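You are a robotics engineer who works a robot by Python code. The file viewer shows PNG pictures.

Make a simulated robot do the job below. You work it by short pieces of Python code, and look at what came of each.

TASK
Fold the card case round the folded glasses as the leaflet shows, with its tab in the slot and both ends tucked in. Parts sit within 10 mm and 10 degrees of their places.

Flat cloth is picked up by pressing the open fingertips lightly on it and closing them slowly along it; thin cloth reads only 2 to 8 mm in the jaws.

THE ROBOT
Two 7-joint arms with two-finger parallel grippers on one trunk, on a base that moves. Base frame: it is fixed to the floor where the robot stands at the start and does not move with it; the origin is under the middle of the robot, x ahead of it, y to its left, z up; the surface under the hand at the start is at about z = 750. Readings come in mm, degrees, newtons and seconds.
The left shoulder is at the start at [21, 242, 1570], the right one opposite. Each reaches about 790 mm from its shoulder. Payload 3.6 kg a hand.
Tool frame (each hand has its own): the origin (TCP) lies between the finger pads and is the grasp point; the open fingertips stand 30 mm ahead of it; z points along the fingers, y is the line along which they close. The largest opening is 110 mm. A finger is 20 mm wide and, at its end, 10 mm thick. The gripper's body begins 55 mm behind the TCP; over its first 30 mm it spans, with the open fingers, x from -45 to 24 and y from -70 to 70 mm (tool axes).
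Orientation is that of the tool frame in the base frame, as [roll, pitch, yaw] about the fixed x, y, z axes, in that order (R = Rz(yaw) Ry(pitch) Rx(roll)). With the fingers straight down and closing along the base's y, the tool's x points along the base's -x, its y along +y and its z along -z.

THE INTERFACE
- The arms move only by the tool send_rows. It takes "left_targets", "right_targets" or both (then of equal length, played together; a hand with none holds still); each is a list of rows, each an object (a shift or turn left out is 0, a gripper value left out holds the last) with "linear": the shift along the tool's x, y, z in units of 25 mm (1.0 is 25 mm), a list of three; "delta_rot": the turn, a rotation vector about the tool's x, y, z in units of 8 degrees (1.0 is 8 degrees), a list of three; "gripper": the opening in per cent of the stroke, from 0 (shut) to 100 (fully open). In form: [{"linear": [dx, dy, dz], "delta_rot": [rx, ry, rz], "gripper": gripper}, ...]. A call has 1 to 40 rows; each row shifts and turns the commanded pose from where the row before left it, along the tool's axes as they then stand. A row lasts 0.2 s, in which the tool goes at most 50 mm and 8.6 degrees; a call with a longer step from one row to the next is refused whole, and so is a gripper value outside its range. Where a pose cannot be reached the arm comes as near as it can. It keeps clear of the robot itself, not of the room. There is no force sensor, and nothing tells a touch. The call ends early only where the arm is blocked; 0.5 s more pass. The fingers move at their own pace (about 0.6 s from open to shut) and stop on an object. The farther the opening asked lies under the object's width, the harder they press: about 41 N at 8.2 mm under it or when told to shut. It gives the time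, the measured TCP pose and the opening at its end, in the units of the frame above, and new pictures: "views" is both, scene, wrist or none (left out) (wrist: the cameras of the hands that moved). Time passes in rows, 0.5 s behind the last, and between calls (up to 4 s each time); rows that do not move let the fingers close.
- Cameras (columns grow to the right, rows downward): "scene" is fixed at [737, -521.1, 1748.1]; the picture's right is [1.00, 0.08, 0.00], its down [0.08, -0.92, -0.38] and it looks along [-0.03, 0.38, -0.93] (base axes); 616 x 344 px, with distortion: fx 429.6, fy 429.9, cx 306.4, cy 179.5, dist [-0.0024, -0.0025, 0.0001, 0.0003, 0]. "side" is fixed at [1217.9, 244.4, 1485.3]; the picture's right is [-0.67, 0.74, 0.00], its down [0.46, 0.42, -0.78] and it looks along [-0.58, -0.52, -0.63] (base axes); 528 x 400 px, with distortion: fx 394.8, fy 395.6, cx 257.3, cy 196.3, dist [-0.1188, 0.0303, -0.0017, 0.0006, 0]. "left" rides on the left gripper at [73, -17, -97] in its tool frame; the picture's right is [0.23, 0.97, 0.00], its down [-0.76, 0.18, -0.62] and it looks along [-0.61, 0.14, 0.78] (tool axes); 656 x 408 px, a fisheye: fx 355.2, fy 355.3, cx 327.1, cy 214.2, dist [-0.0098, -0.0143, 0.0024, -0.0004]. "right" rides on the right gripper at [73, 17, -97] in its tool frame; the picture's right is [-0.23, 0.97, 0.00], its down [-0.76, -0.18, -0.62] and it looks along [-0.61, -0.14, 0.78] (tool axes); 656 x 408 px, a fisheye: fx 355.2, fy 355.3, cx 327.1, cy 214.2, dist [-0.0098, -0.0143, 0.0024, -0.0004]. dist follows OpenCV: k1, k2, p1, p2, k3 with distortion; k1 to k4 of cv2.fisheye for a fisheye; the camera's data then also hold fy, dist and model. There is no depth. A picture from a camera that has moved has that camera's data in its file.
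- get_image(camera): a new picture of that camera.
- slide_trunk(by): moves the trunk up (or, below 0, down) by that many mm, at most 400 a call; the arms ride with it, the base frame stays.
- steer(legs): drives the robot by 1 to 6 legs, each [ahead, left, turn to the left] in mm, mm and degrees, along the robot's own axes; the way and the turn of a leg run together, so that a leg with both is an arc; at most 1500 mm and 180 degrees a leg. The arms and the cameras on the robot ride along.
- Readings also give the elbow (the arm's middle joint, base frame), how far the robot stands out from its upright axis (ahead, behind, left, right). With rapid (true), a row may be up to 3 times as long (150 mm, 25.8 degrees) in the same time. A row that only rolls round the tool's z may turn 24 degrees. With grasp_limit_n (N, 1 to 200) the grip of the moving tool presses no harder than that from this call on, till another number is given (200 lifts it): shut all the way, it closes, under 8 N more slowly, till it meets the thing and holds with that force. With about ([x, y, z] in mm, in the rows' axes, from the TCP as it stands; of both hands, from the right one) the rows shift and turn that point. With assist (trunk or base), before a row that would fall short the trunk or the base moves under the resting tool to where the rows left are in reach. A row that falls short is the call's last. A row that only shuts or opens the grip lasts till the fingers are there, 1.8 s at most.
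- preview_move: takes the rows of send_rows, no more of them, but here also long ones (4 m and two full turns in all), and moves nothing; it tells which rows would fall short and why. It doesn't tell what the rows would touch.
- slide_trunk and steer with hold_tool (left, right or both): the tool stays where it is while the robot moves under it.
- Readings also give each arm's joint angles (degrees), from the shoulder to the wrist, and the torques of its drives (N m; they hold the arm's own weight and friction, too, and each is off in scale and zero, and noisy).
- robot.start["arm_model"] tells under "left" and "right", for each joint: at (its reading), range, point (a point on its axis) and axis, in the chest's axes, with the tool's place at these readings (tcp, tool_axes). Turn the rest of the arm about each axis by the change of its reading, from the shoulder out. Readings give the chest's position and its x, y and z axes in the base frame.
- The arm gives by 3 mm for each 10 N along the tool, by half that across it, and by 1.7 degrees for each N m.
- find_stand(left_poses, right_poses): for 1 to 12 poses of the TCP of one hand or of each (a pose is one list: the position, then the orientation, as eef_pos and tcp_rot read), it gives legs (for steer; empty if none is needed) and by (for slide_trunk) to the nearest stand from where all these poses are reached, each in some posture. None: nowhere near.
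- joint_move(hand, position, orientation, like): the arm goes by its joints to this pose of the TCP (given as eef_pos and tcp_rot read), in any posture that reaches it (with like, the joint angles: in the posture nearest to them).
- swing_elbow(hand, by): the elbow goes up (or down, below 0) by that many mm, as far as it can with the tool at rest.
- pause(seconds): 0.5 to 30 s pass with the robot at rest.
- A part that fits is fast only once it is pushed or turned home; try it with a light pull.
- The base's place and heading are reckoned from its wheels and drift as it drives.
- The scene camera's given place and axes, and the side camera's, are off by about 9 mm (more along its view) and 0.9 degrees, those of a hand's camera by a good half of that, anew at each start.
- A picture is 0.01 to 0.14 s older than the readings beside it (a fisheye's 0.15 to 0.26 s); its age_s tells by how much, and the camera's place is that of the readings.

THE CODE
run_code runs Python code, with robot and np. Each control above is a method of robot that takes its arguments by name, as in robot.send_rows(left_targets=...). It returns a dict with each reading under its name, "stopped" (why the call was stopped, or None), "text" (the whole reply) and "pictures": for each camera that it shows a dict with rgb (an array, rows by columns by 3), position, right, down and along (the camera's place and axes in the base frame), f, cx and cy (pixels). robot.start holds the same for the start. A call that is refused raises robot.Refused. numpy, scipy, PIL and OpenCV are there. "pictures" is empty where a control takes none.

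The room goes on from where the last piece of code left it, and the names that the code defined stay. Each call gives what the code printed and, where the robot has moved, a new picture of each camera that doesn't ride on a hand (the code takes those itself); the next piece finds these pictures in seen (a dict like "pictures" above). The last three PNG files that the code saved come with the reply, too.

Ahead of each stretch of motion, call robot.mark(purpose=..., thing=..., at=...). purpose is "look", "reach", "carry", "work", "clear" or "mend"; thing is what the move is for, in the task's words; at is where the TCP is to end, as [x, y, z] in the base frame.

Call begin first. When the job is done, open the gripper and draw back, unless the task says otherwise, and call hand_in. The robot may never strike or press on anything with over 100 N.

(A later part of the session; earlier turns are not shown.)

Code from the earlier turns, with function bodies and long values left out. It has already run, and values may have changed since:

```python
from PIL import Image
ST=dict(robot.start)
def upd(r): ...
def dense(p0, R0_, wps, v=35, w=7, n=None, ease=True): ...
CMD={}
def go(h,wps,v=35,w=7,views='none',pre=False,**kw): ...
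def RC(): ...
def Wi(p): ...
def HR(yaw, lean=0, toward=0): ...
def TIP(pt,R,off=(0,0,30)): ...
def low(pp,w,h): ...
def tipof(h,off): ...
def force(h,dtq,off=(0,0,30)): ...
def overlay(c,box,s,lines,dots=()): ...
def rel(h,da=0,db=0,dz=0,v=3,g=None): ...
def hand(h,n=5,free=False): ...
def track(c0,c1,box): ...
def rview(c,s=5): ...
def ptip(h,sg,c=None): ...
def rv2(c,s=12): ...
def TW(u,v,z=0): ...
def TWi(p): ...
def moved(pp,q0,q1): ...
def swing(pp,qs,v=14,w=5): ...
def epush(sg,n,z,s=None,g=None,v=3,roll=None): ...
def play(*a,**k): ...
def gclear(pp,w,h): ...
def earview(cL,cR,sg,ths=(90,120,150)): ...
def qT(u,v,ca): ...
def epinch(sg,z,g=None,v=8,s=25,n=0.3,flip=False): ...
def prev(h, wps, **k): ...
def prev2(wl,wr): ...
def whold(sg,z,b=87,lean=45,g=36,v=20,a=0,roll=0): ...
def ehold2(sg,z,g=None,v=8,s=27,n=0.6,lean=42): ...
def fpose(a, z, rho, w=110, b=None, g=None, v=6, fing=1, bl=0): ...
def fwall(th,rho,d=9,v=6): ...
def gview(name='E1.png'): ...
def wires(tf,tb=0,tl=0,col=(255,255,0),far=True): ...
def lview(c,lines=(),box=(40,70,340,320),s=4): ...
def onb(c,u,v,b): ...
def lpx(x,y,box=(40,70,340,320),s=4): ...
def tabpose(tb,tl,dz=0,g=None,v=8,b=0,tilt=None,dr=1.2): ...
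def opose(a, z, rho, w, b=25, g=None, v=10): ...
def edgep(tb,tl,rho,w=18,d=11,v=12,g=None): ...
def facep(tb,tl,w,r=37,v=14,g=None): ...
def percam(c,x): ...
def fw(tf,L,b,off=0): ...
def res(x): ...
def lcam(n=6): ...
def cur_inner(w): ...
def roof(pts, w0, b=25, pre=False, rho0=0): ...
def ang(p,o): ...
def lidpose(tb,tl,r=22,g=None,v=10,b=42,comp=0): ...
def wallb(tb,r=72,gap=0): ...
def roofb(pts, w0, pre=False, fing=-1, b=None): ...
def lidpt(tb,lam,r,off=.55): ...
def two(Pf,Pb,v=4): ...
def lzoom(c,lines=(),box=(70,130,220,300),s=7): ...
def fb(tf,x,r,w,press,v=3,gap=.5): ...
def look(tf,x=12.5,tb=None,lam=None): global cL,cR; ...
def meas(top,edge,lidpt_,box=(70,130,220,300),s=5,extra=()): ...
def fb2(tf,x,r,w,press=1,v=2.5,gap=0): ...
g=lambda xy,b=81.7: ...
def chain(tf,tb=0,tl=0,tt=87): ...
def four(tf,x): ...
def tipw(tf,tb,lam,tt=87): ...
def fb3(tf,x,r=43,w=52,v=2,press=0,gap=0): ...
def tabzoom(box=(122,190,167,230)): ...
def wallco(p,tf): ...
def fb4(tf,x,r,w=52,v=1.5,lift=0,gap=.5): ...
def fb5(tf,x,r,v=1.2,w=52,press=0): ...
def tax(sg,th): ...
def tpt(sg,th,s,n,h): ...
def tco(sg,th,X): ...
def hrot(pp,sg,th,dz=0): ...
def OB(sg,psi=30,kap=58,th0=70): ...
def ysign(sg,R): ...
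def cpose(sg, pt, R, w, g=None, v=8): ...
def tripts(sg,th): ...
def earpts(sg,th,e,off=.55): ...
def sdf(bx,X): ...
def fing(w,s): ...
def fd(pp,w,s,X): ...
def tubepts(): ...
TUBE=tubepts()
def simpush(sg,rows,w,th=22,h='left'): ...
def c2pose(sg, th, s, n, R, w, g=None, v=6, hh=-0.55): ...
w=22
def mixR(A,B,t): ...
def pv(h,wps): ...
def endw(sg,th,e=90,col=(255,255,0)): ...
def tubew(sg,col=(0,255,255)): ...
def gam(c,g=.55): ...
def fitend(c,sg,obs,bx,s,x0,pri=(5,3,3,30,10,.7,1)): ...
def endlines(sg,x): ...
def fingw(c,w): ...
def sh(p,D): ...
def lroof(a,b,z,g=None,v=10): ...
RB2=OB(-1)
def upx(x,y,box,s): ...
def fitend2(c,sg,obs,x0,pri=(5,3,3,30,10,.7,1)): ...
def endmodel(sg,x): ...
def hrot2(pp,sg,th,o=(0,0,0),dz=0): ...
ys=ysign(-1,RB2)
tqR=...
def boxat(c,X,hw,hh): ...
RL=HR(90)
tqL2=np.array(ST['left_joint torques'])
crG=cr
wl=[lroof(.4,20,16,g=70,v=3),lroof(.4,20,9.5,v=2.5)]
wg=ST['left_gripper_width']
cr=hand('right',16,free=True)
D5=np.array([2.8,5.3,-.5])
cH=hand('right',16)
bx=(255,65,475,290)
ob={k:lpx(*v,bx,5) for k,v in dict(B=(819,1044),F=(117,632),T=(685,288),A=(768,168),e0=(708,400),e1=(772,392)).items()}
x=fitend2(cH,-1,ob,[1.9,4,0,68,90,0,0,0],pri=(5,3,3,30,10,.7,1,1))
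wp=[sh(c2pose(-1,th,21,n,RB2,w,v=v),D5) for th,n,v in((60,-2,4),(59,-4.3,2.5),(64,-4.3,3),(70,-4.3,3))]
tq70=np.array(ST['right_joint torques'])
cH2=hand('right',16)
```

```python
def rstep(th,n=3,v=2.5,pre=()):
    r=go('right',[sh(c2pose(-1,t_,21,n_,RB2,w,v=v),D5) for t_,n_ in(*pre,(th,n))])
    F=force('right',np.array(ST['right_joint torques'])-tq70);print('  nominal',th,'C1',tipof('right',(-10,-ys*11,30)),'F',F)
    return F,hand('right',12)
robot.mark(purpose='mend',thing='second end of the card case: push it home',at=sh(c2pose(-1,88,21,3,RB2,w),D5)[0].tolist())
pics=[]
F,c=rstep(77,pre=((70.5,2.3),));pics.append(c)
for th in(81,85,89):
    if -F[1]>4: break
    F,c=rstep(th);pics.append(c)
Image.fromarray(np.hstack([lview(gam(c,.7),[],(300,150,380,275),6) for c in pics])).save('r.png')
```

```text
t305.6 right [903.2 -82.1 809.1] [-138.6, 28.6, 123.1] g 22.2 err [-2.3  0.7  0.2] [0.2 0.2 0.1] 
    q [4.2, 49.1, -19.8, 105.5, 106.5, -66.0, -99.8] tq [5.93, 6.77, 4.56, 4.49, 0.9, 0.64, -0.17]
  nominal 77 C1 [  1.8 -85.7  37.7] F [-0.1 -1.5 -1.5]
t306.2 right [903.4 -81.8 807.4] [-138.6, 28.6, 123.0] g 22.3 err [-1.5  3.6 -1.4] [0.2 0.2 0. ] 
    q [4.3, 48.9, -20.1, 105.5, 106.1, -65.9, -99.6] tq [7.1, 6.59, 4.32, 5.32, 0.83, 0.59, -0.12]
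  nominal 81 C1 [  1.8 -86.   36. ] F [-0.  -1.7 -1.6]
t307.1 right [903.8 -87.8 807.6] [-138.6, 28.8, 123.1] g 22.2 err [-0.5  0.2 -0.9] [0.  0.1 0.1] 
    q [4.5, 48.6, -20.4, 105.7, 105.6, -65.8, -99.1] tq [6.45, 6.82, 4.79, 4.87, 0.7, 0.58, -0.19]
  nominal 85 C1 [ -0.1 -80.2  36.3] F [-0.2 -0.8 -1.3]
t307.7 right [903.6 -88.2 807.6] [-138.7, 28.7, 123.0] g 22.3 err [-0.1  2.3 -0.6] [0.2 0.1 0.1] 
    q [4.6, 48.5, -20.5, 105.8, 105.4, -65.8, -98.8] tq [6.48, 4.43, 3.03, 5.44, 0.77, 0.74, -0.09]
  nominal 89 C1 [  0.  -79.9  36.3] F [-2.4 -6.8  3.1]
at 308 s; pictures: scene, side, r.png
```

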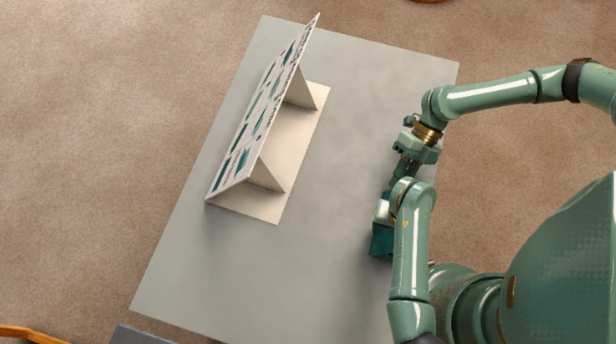

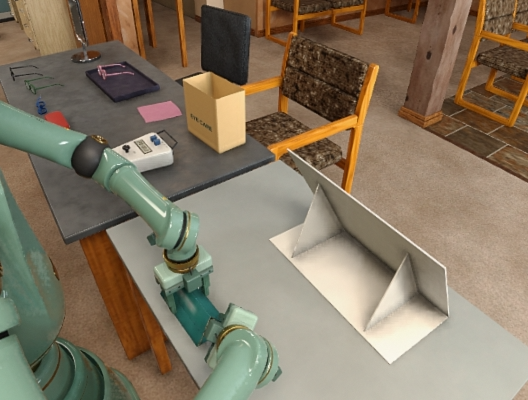

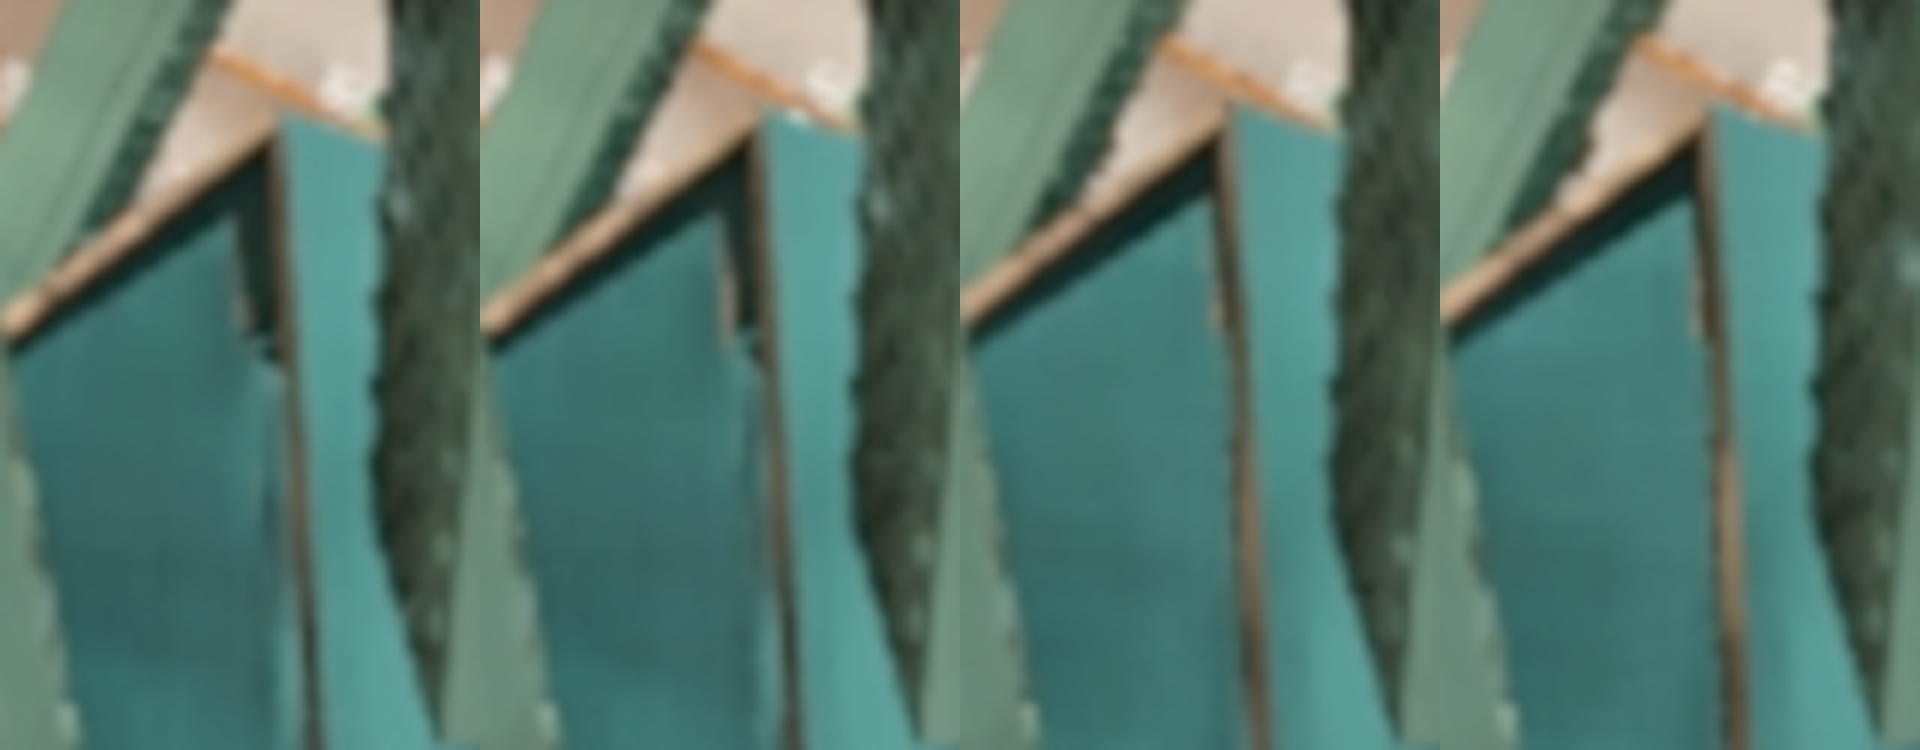

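```python
robot.mark(purpose='mend',thing='second end of the card case: ease off and see that it stays',at=sh(c2pose(-1,68,21,3,RB2,w),D5)[0].tolist())
pics2=[pics[-1]]
for th in(78,72):
    F,c=rstep(th,v=1.5);pics2.append(c)
Image.fromarray(np.hstack([lview(gam(c,.7),[],(300,150,380,275),6) for c in pics2])).save('r.png')
```

```text
t309.5 right [902.9 -84.9 807.6] [-138.5, 28.8, 123.1] g 22.0 err [-2.4 -1.4 -1.3] [-0.   0.2  0.1] 
    q [3.9, 48.2, -19.2, 105.4, 106.1, -66.7, -99.5] tq [6.47, 7.3, 4.96, 4.01, 0.43, 0.45, -0.21]
  nominal 78 C1 [  1.5 -82.8  36.3] F [-0.4  0.6 -0.5]
t310.4 right [903.7 -79.1 809.2] [-138.5, 28.7, 123.0] g 22.0 err [-2.6  0.3  0.4] [ 0.1  0.2 -0. ] 
    q [3.8, 48.6, -18.8, 105.1, 107.0, -66.9, -100.1] tq [6.97, 7.96, 5.22, 3.96, 0.49, 0.31, -0.2]
  nominal 72 C1 [  2.1 -88.7  37.9] F [ 1.   2.4 -2.2]
at 310 s; pictures: scene, side, r.png
```

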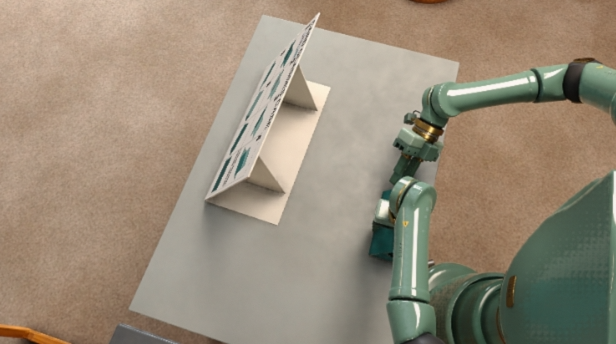

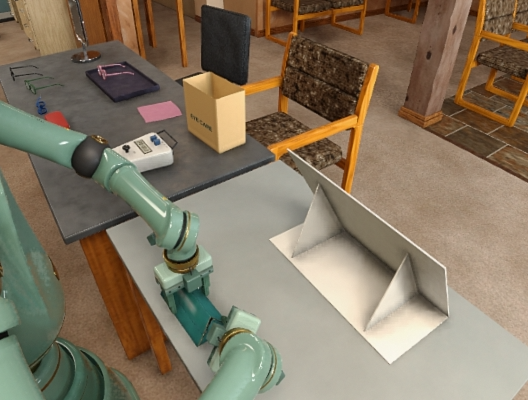

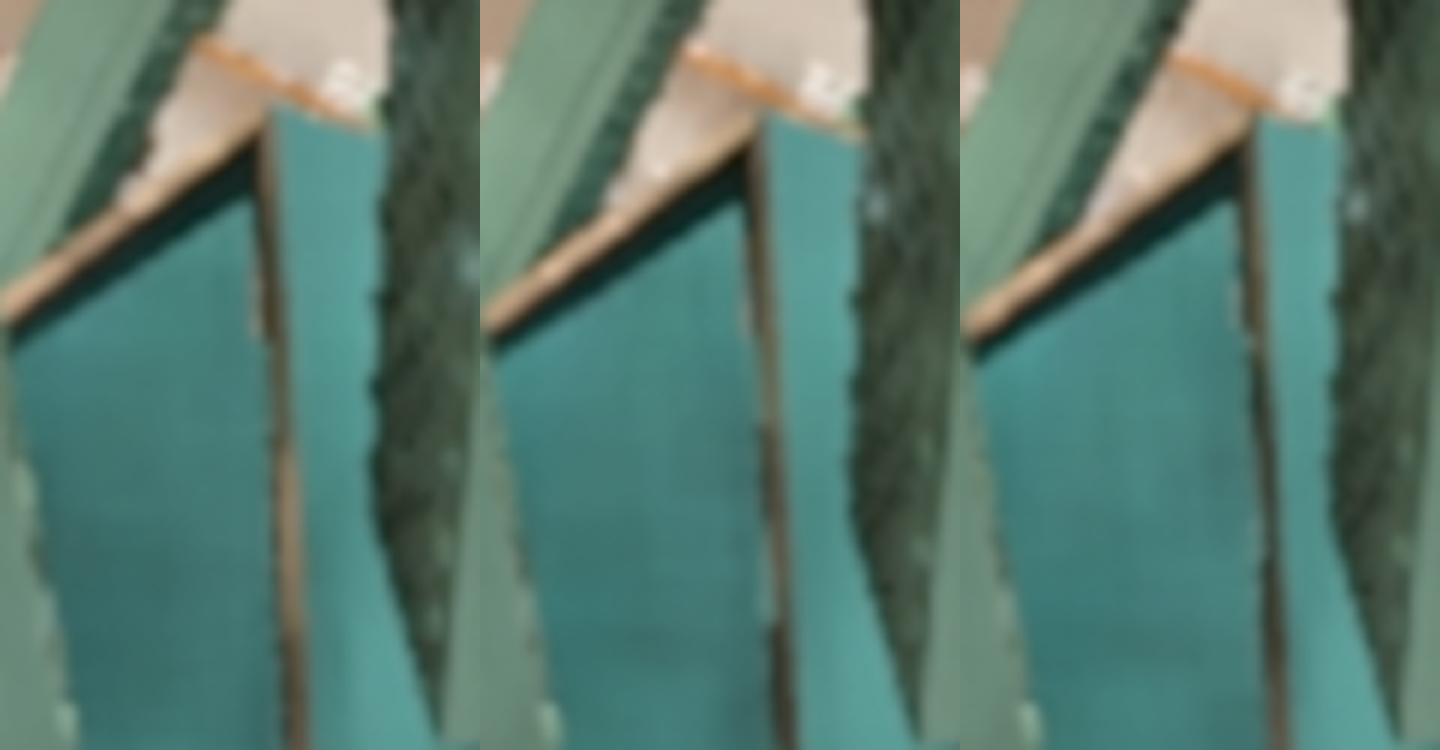

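```python
F,c=rstep(81.5,v=2);pics3=[c]
robot.mark(purpose='mend',thing='ease the hold on the card case and see that the end stays shut',at=rel('left',0,0,4)[0].tolist())
for dz in(2,1.5):
    r=go('left',[rel('left',0,0,dz,v=.7)])
    print('   left F',force('left',np.array(ST['left_joint torques'])-tqL2),'right F',force('right',np.array(ST['right_joint torques'])-tq70))
    pics3.append(hand('right',12))
Image.fromarray(np.hstack([lview(gam(c,.7),[],(300,150,380,275),6) for c in pics3])).save('r.png')
```

```text
t311.6 right [904.  -85.8 808.6] [-138.6, 28.8, 123.1] g 22.0 err [-0.8 -0.  -0.2] [0.  0.1 0.1] 
    q [3.8, 48.3, -19.3, 105.8, 105.8, -66.5, -99.2] tq [6.66, 7.1, 4.74, 4.14, 0.45, 0.43, -0.16]
  nominal 81.5 C1 [  0.2 -82.2  37.3] F [-0.3  0.1 -0.2]
t312.7 left [ 882.2 -211.6  790.8] [180.0, -0.2, -103.1] g 70.6 err [-1.  -0.7 -0.7] [-0.2  0.   0.2] 
    q [59.7, -6.5, -87.8, 74.9, 85.0, -104.7, 25.5] tq [14.37, -4.91, 5.96, 3.9, 0.25, 0.29, -0.06]
   left F [0.9 1.5 5.9] right F [ 0.4  1.  -1.2]
t313.6 left [ 882.8 -210.5  792.2] [-179.8, -0.1, -103.2] g 69.9 err [-0.4  0.4 -0.8] [-0.1 -0.2  0.1] 
    q [59.7, -6.5, -87.8, 75.1, 85.2, -104.9, 25.8] tq [17.17, -4.98, 7.34, 3.99, 0.01, -0.13, -0.1]
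   left F [-0.1 -0.5 -0.2] right F [-0.   1.  -0.8]
at 314 s; pictures: scene, side, r.png
```

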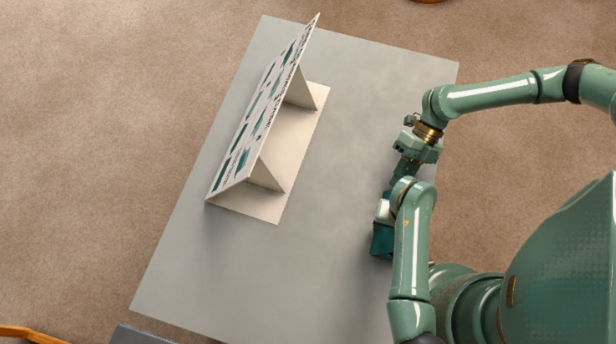

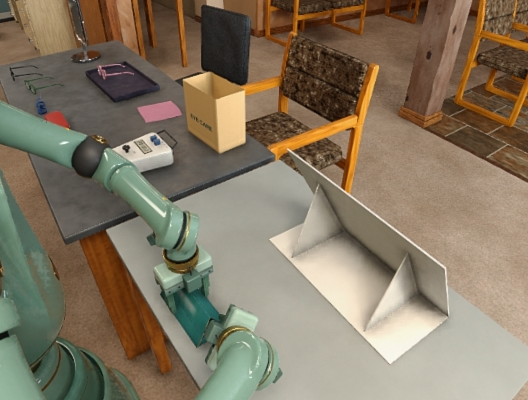

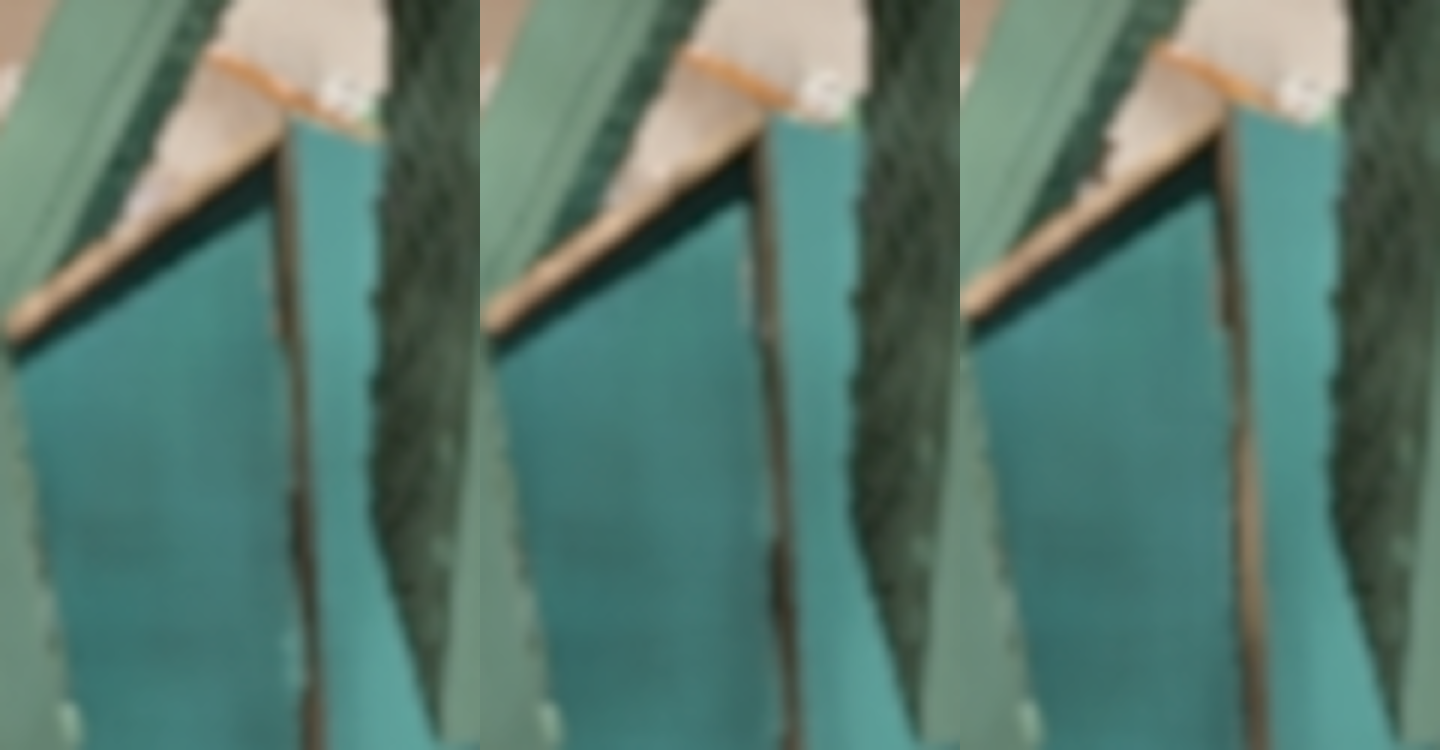

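```python
wl=[rel('left',0,0,3,v=1.5),rel('left',0,0,16,v=6,g=88)]
robot.mark(purpose='clear',thing='card case',at=wl[-1][0].tolist())
r=go('left',wl)
c1=hand('right',12)
r=upd(robot.pause(seconds=4));c2=hand('right',12)
print('right F',force('right',np.array(ST['right_joint torques'])-tq70))
Image.fromarray(np.hstack([lview(gam(c,.7),[],(255,65,475,290),4) for c in (c1,c2)])).save('r.png')
cl=hand('left',12,free=True);Image.fromarray(overlay(gam(cl,.8),np.array([200,0,510,160]),4,[])).save('l.png')
```

```text
t315.1 left [ 881.9 -211.4  806.1] [-179.8, -0.1, -103.2] g 88.0 err [-1.3 -0.5 -2.9] [-0.1 -0.2  0.1] 
    q [61.3, -5.9, -87.2, 77.5, 87.7, -107.3, 28.1] tq [16.83, -4.37, 7.33, 4.23, 0.1, -0.05, -0.06]
right F [-0.   1.1 -1. ]
at 319 s; pictures: scene, side, r.png, l.png
```

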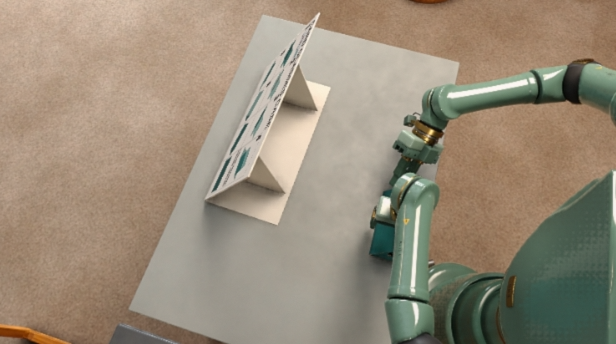

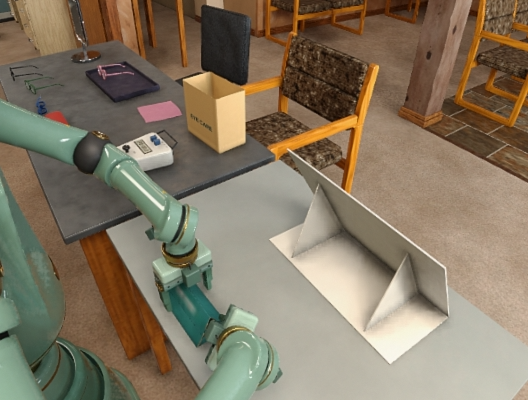

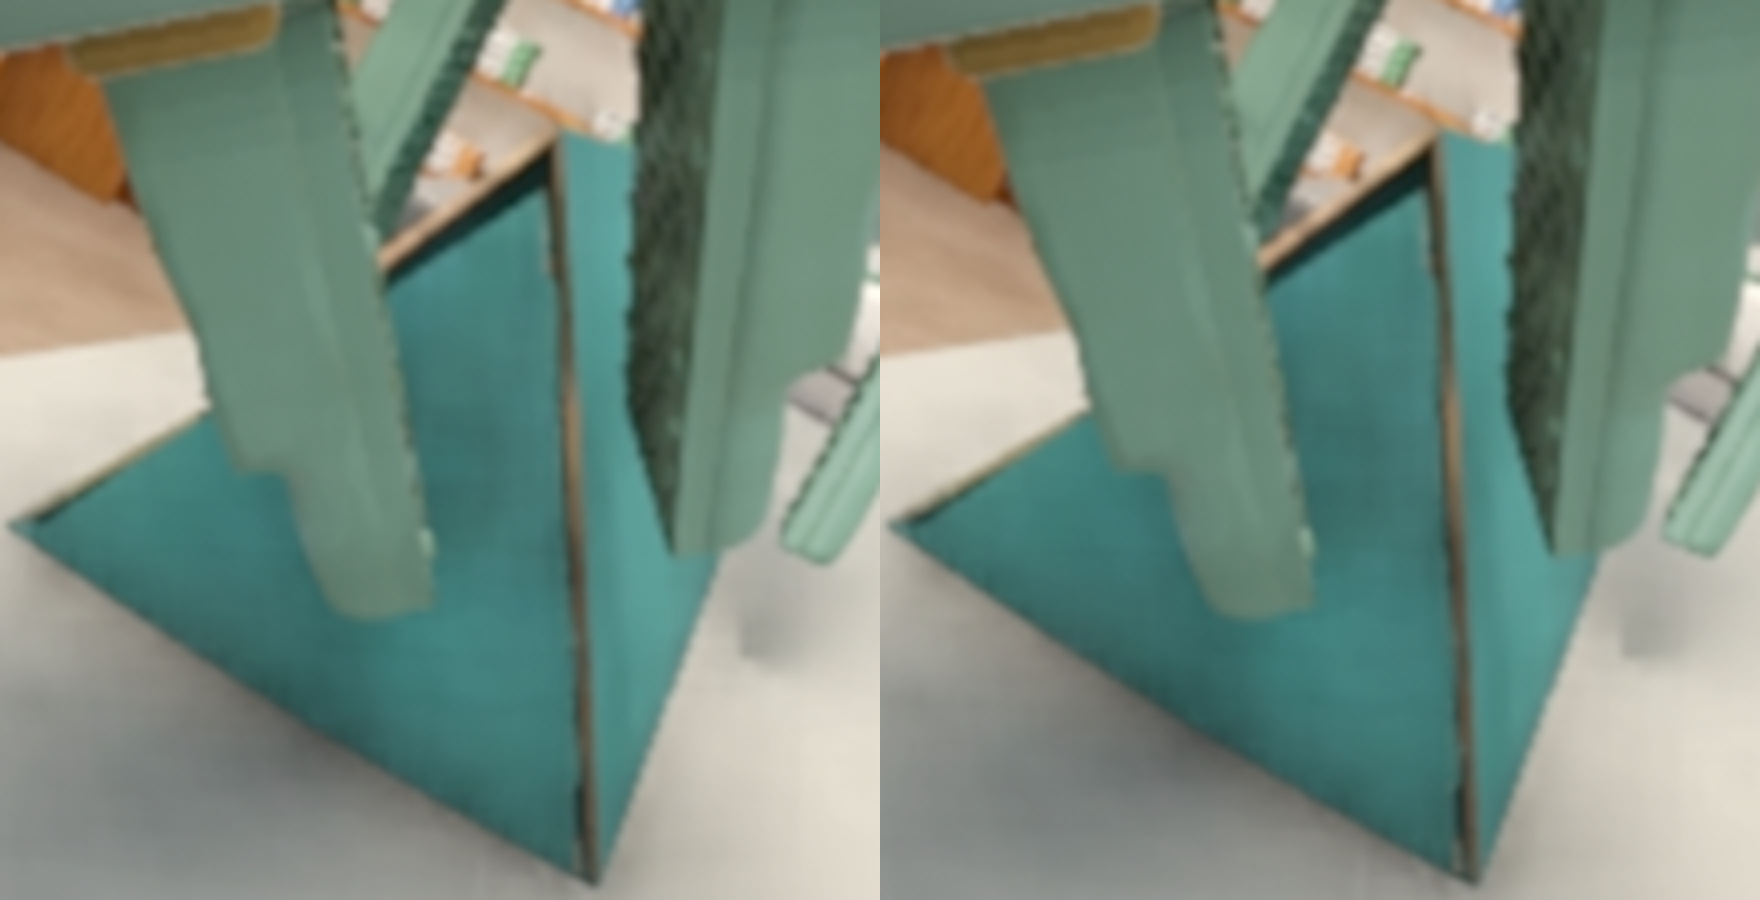

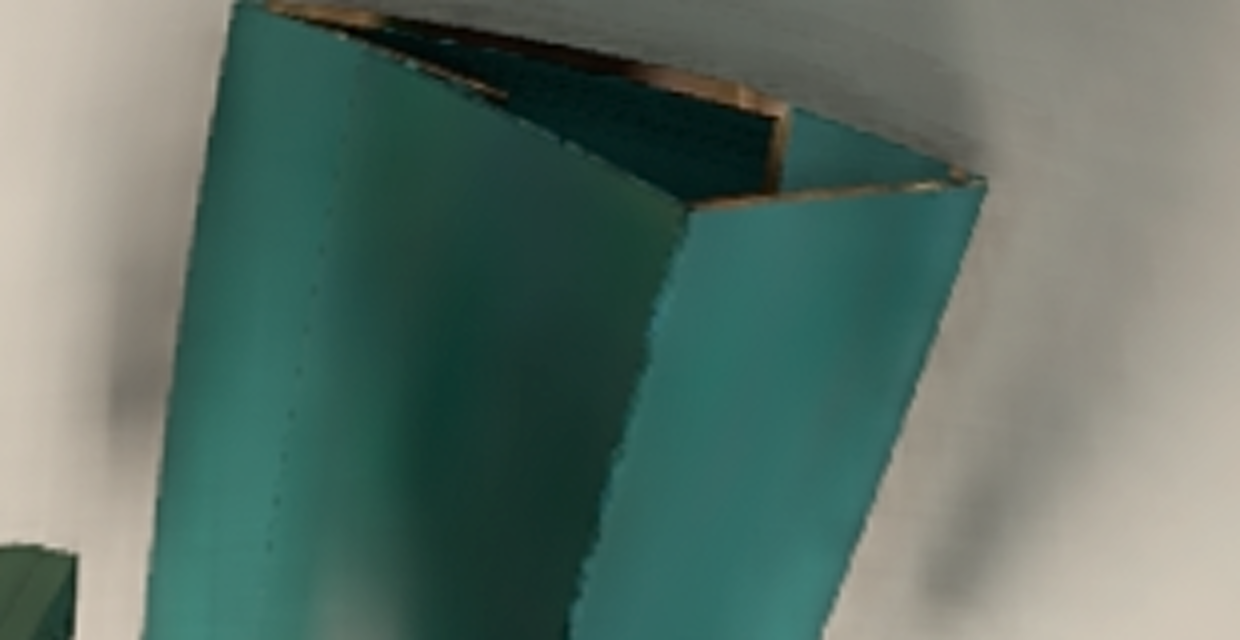

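```python
cl=hand('left',24,free=True);B2=(300,5,460,65)
Image.fromarray(overlay(gam(cl,.7),np.array(B2),10,[])).save('l.png')
B3=(200,0,510,160)
ob={k:upx(*v,B3,4) for k,v in dict(F=(240,3),B=(983,182),A=(689,211),T=(745,92),e0=(787,111),top=(505,95)).items()}
xx=fitend2(cl,1,ob,[0,3,0,85,90,0,0,0],pri=(5,4,2,30,10,.5,1,1))
print(Wi(cl['position']),RC().inv().apply(cl['tp'][0]-CMD['left'][0]))
```

```text
da,db,dz,th,e,no,roll [ 0.5  0.8 -2.  83.9 90.  -0.2  0.4  0.3] rms 1.2098264143516713
[-15.7  96.6 152.5] [ 0.2 -0.  -1.1]
at 319 s; pictures: l.png
```

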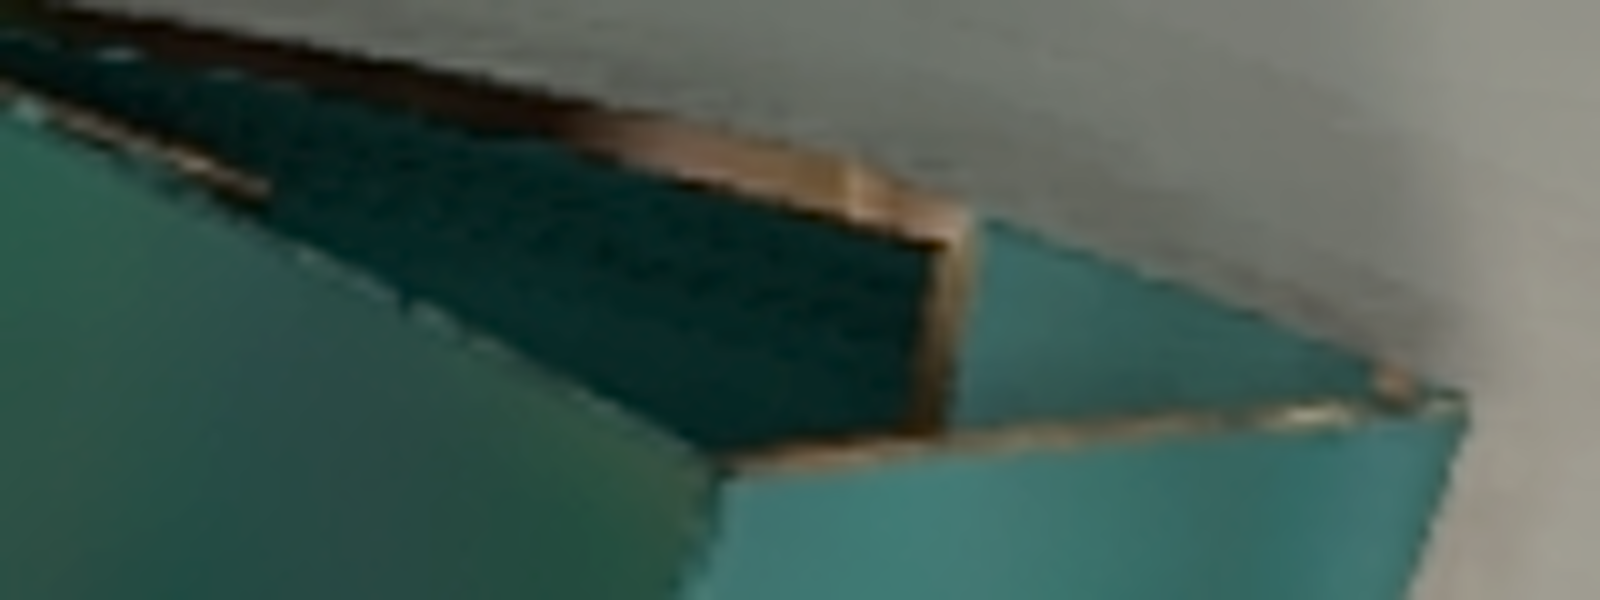

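```python
RP=HR(90,20,90)
def lp(b,z=38,a=-.3,g=None,v=3): return (TIP((a,b,z),RP,(-10,0,30)),RP,g,v)
wl=[lroof(.4,70,34,v=24),(TIP((0,108,40),mixR(RL,RP,.6),(-10,0,30)),mixR(RL,RP,.6),None,20),lp(108,39.5,g=0,v=4),lp(96,39.5,v=4)]
a=dense(*CMD['left'],wl,w=3)
XA=np.vstack([TUBE,tripts(1,84)[::5],earpts(1,84,90)[::5]])+[.3,2.5,0];gl=88;mins=[]
for p_ in a:
    gl=gl if p_[2] is None else p_[2]
    mins.append([Wi(p_[0])[1],gl,fd(p_,gl,1,XA)[0],fd(p_,gl,-1,XA)[0],min(low(p_,gl,'left'))])
print(np.array(mins).round(0).T)
pr_=play(a,None,pre=True)
if np.array(mins)[:,2:].min()>3 and 'every row is in reach' in pr_['text']:
    robot.mark(purpose='reach',thing='first end of the card case, to press it home',at=wl[-1][0].tolist())
    r=play(a,None);tqL3=np.array(ST['left_joint torques']);tqR3=np.array(ST['right_joint torques'])
    cl=hand('left',16,free=True)
    Image.fromarray(lview(gam(cl,.6),endlines(1,[.3,2.5,0,84,90,0,0]),(170,60,450,320),4)).save('l.png')
```

```text
[[ 32.  55.  75.  88. 102. 115. 124. 126. 127. 125. 121. 117. 116.]
 [ 88.  88.  88.  88.  88.  88.   0.   0.   0.   0.   0.   0.   0.]
 [ 17.  19.  19.  20.  21.  27.  19.  19.  19.  17.  13.   9.   7.]
 [ 15.  16.  17.  18.  19.  25.  19.  19.  19.  17.  13.   9.   7.]
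 [ 30.  32.  34.  34.  35.  35.  35.  34.  33.  33.  33.  33.  33.]]
PRE: every row is in reach
t322.3 left [ 861.5 -304.   813.2] [-179.9, 19.9, -103.2] g 0.0 err [-0.4  0.2 -1.1] [-0.1 -0.1  0. ] 
    q [52.5, 22.4, -78.1, 104.6, 78.4, -87.3, 12.2] tq [16.03, -1.45, 7.5, 5.29, 0.2, 0.28, -0.02]
at 322 s; pictures: scene, side, l.png
```

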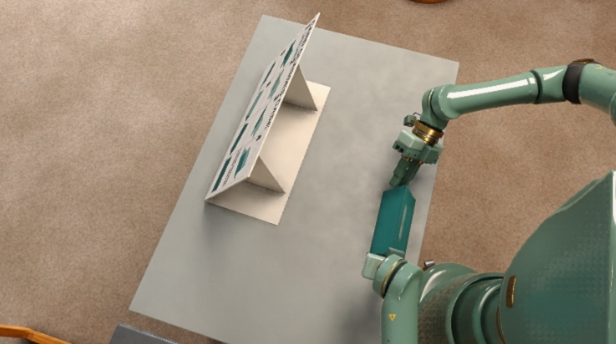

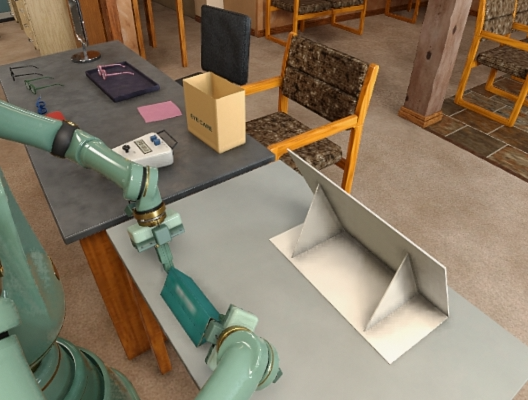

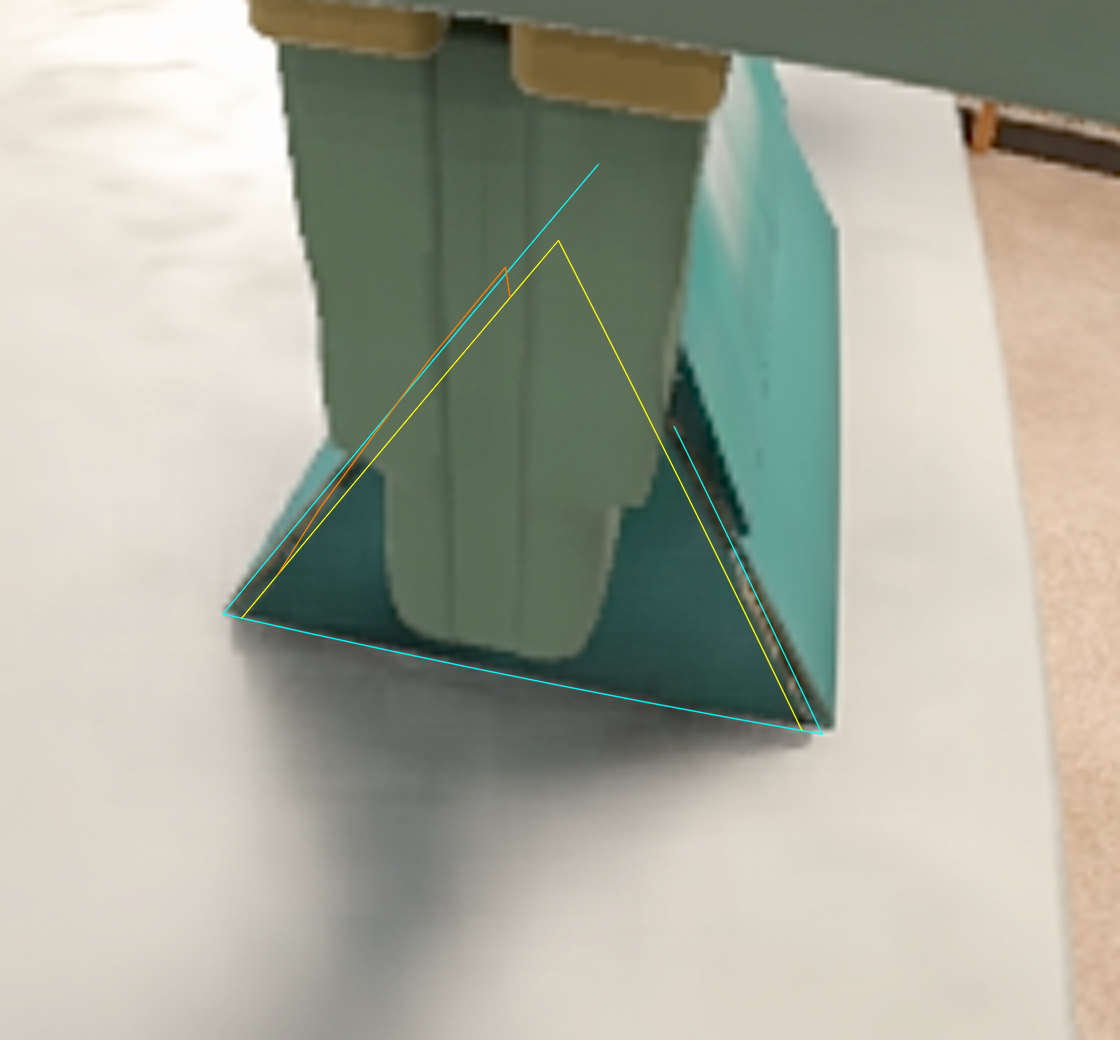

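```python
robot.mark(purpose='work',thing='first end of the card case: press it home',at=lp(77,38.7)[0].tolist())
cR0=hand('right',10)
def lstep(b,v=2.5):
    r=go('left',[lp(b,38.7,a=-.7,v=v)])
    FL=force('left',np.array(ST['left_joint torques'])-tqL3);FR=force('right',np.array(ST['right_joint torques'])-tqR3)
    print('  b',b,'tip',tipof('left',(-10,0,30)),'FL',FL,'FR',FR);return FL,FR
for b_ in(80,77.5,75.5):
    FL,FR=lstep(b_)
    if FL[1]>5.5: break
cl=hand('left',12);cR1=hand('right',10)
Image.fromarray(lview(gam(cl,.6),[],(170,60,450,320),4)).save('l.png')
Image.fromarray(np.hstack([lview(gam(c,.7),[],(255,65,475,290),3) for c in (cR0,cR1)])).save('r.png')
```

```text
t324.2 left [ 864.4 -291.2  809.7] [179.8, 19.4, -103.2] g 0.0 err [-1.6 -2.5 -3.8] [-0.5  0.3  0.1] 
    q [52.7, 19.8, -78.7, 102.6, 77.8, -87.9, 13.3] tq [16.37, -4.57, 7.73, 6.64, 0.55, 1.42, 0.0]
  b 80 tip [ 0.4 83.  34.7] FL [ 0.3  6.3 -0.2] FR [-0.  -4.5 -0.5]
at 324 s; pictures: scene, side, l.png, r.png
```

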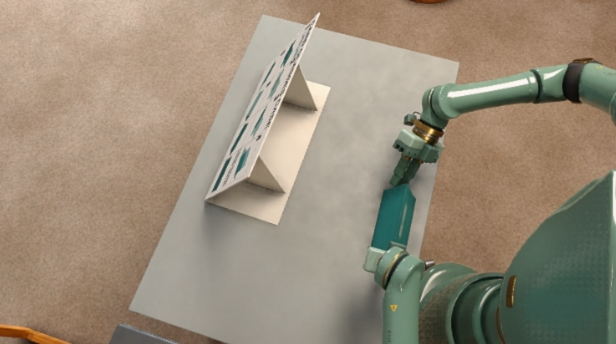

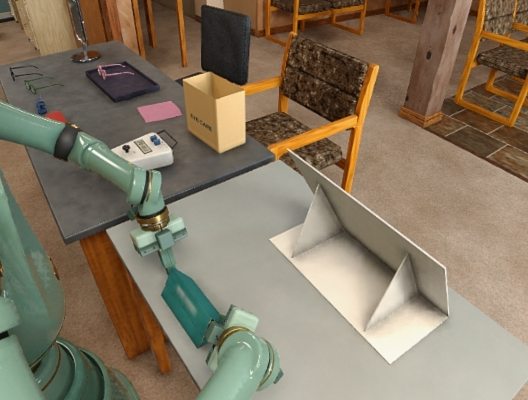

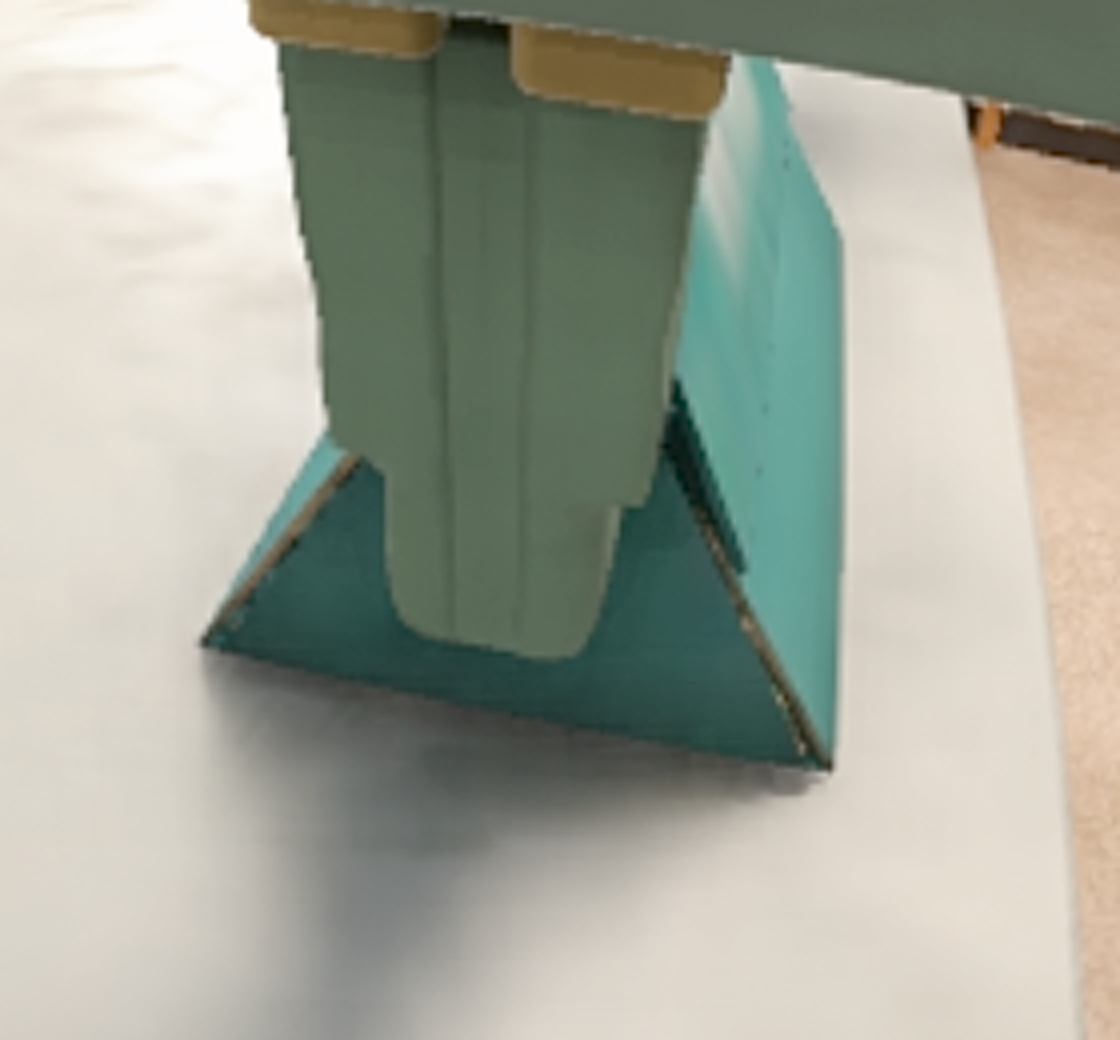

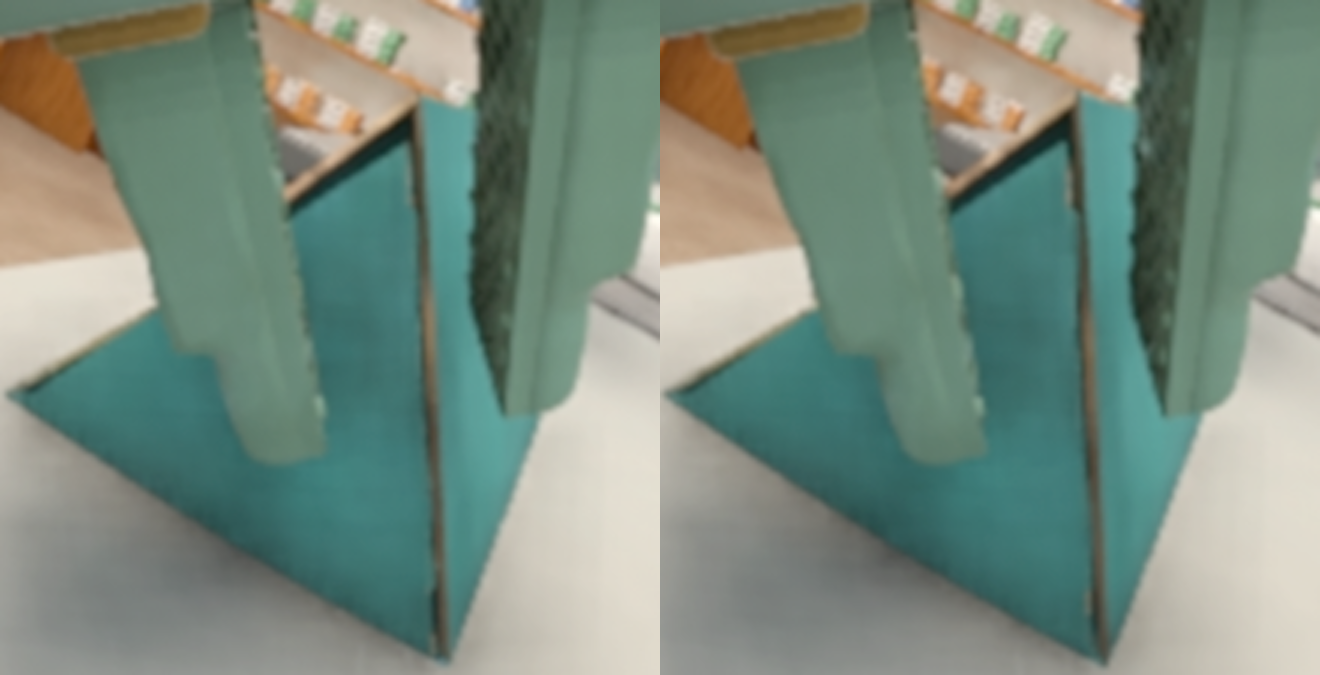

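```python
FL,FR=lstep(78.4,v=1.5)
wl=[lp(86,38.7,a=-.7,v=1.5),lp(94,40,a=-.7,v=2.5)]
robot.mark(purpose='clear',thing='first end of the card case',at=wl[-1][0].tolist())
r=go('left',wl)
print(force('left',np.array(ST['left_joint torques'])-tqL3),force('right',np.array(ST['right_joint torques'])-tqR3))
cl=hand('left',16,free=True);cR2=hand('right',10)
Image.fromarray(lview(gam(cl,.6),[],(170,60,450,320),4)).save('l.png')
Image.fromarray(np.hstack([lview(gam(c,.7),[],(255,65,475,290),3) for c in (cR1,cR2)])).save('r.png')
```

```text
t324.8 left [ 863.9 -289.2  812.1] [179.9, 19.2, -103.2] g 0.0 err [-2.5 -2.  -1.4] [-0.8  0.3  0.1] 
    q [52.9, 19.4, -78.8, 102.4, 77.9, -88.2, 13.6] tq [16.45, -5.7, 8.16, 7.3, 0.65, 1.92, 0.01]
  b 78.4 tip [ 1.3 81.3 37.1] FL [ 0.3  8.9 -0.7] FR [-0.3 -6.5 -1.1]
t327.3 left [ 861. -302.  813.] [179.9, 19.9, -103.2] g 0.0 err [-1.8  0.4 -1.8] [-0.1  0.1  0.1] 
    q [52.6, 22.0, -78.3, 104.4, 78.3, -87.3, 12.6] tq [15.95, -1.34, 7.53, 5.6, 0.26, 0.21, 0.0]
[ 0.5 -0.9 -1. ] [ 0.1  1.  -0.7]
at 327 s; pictures: scene, side, l.png, r.png
```

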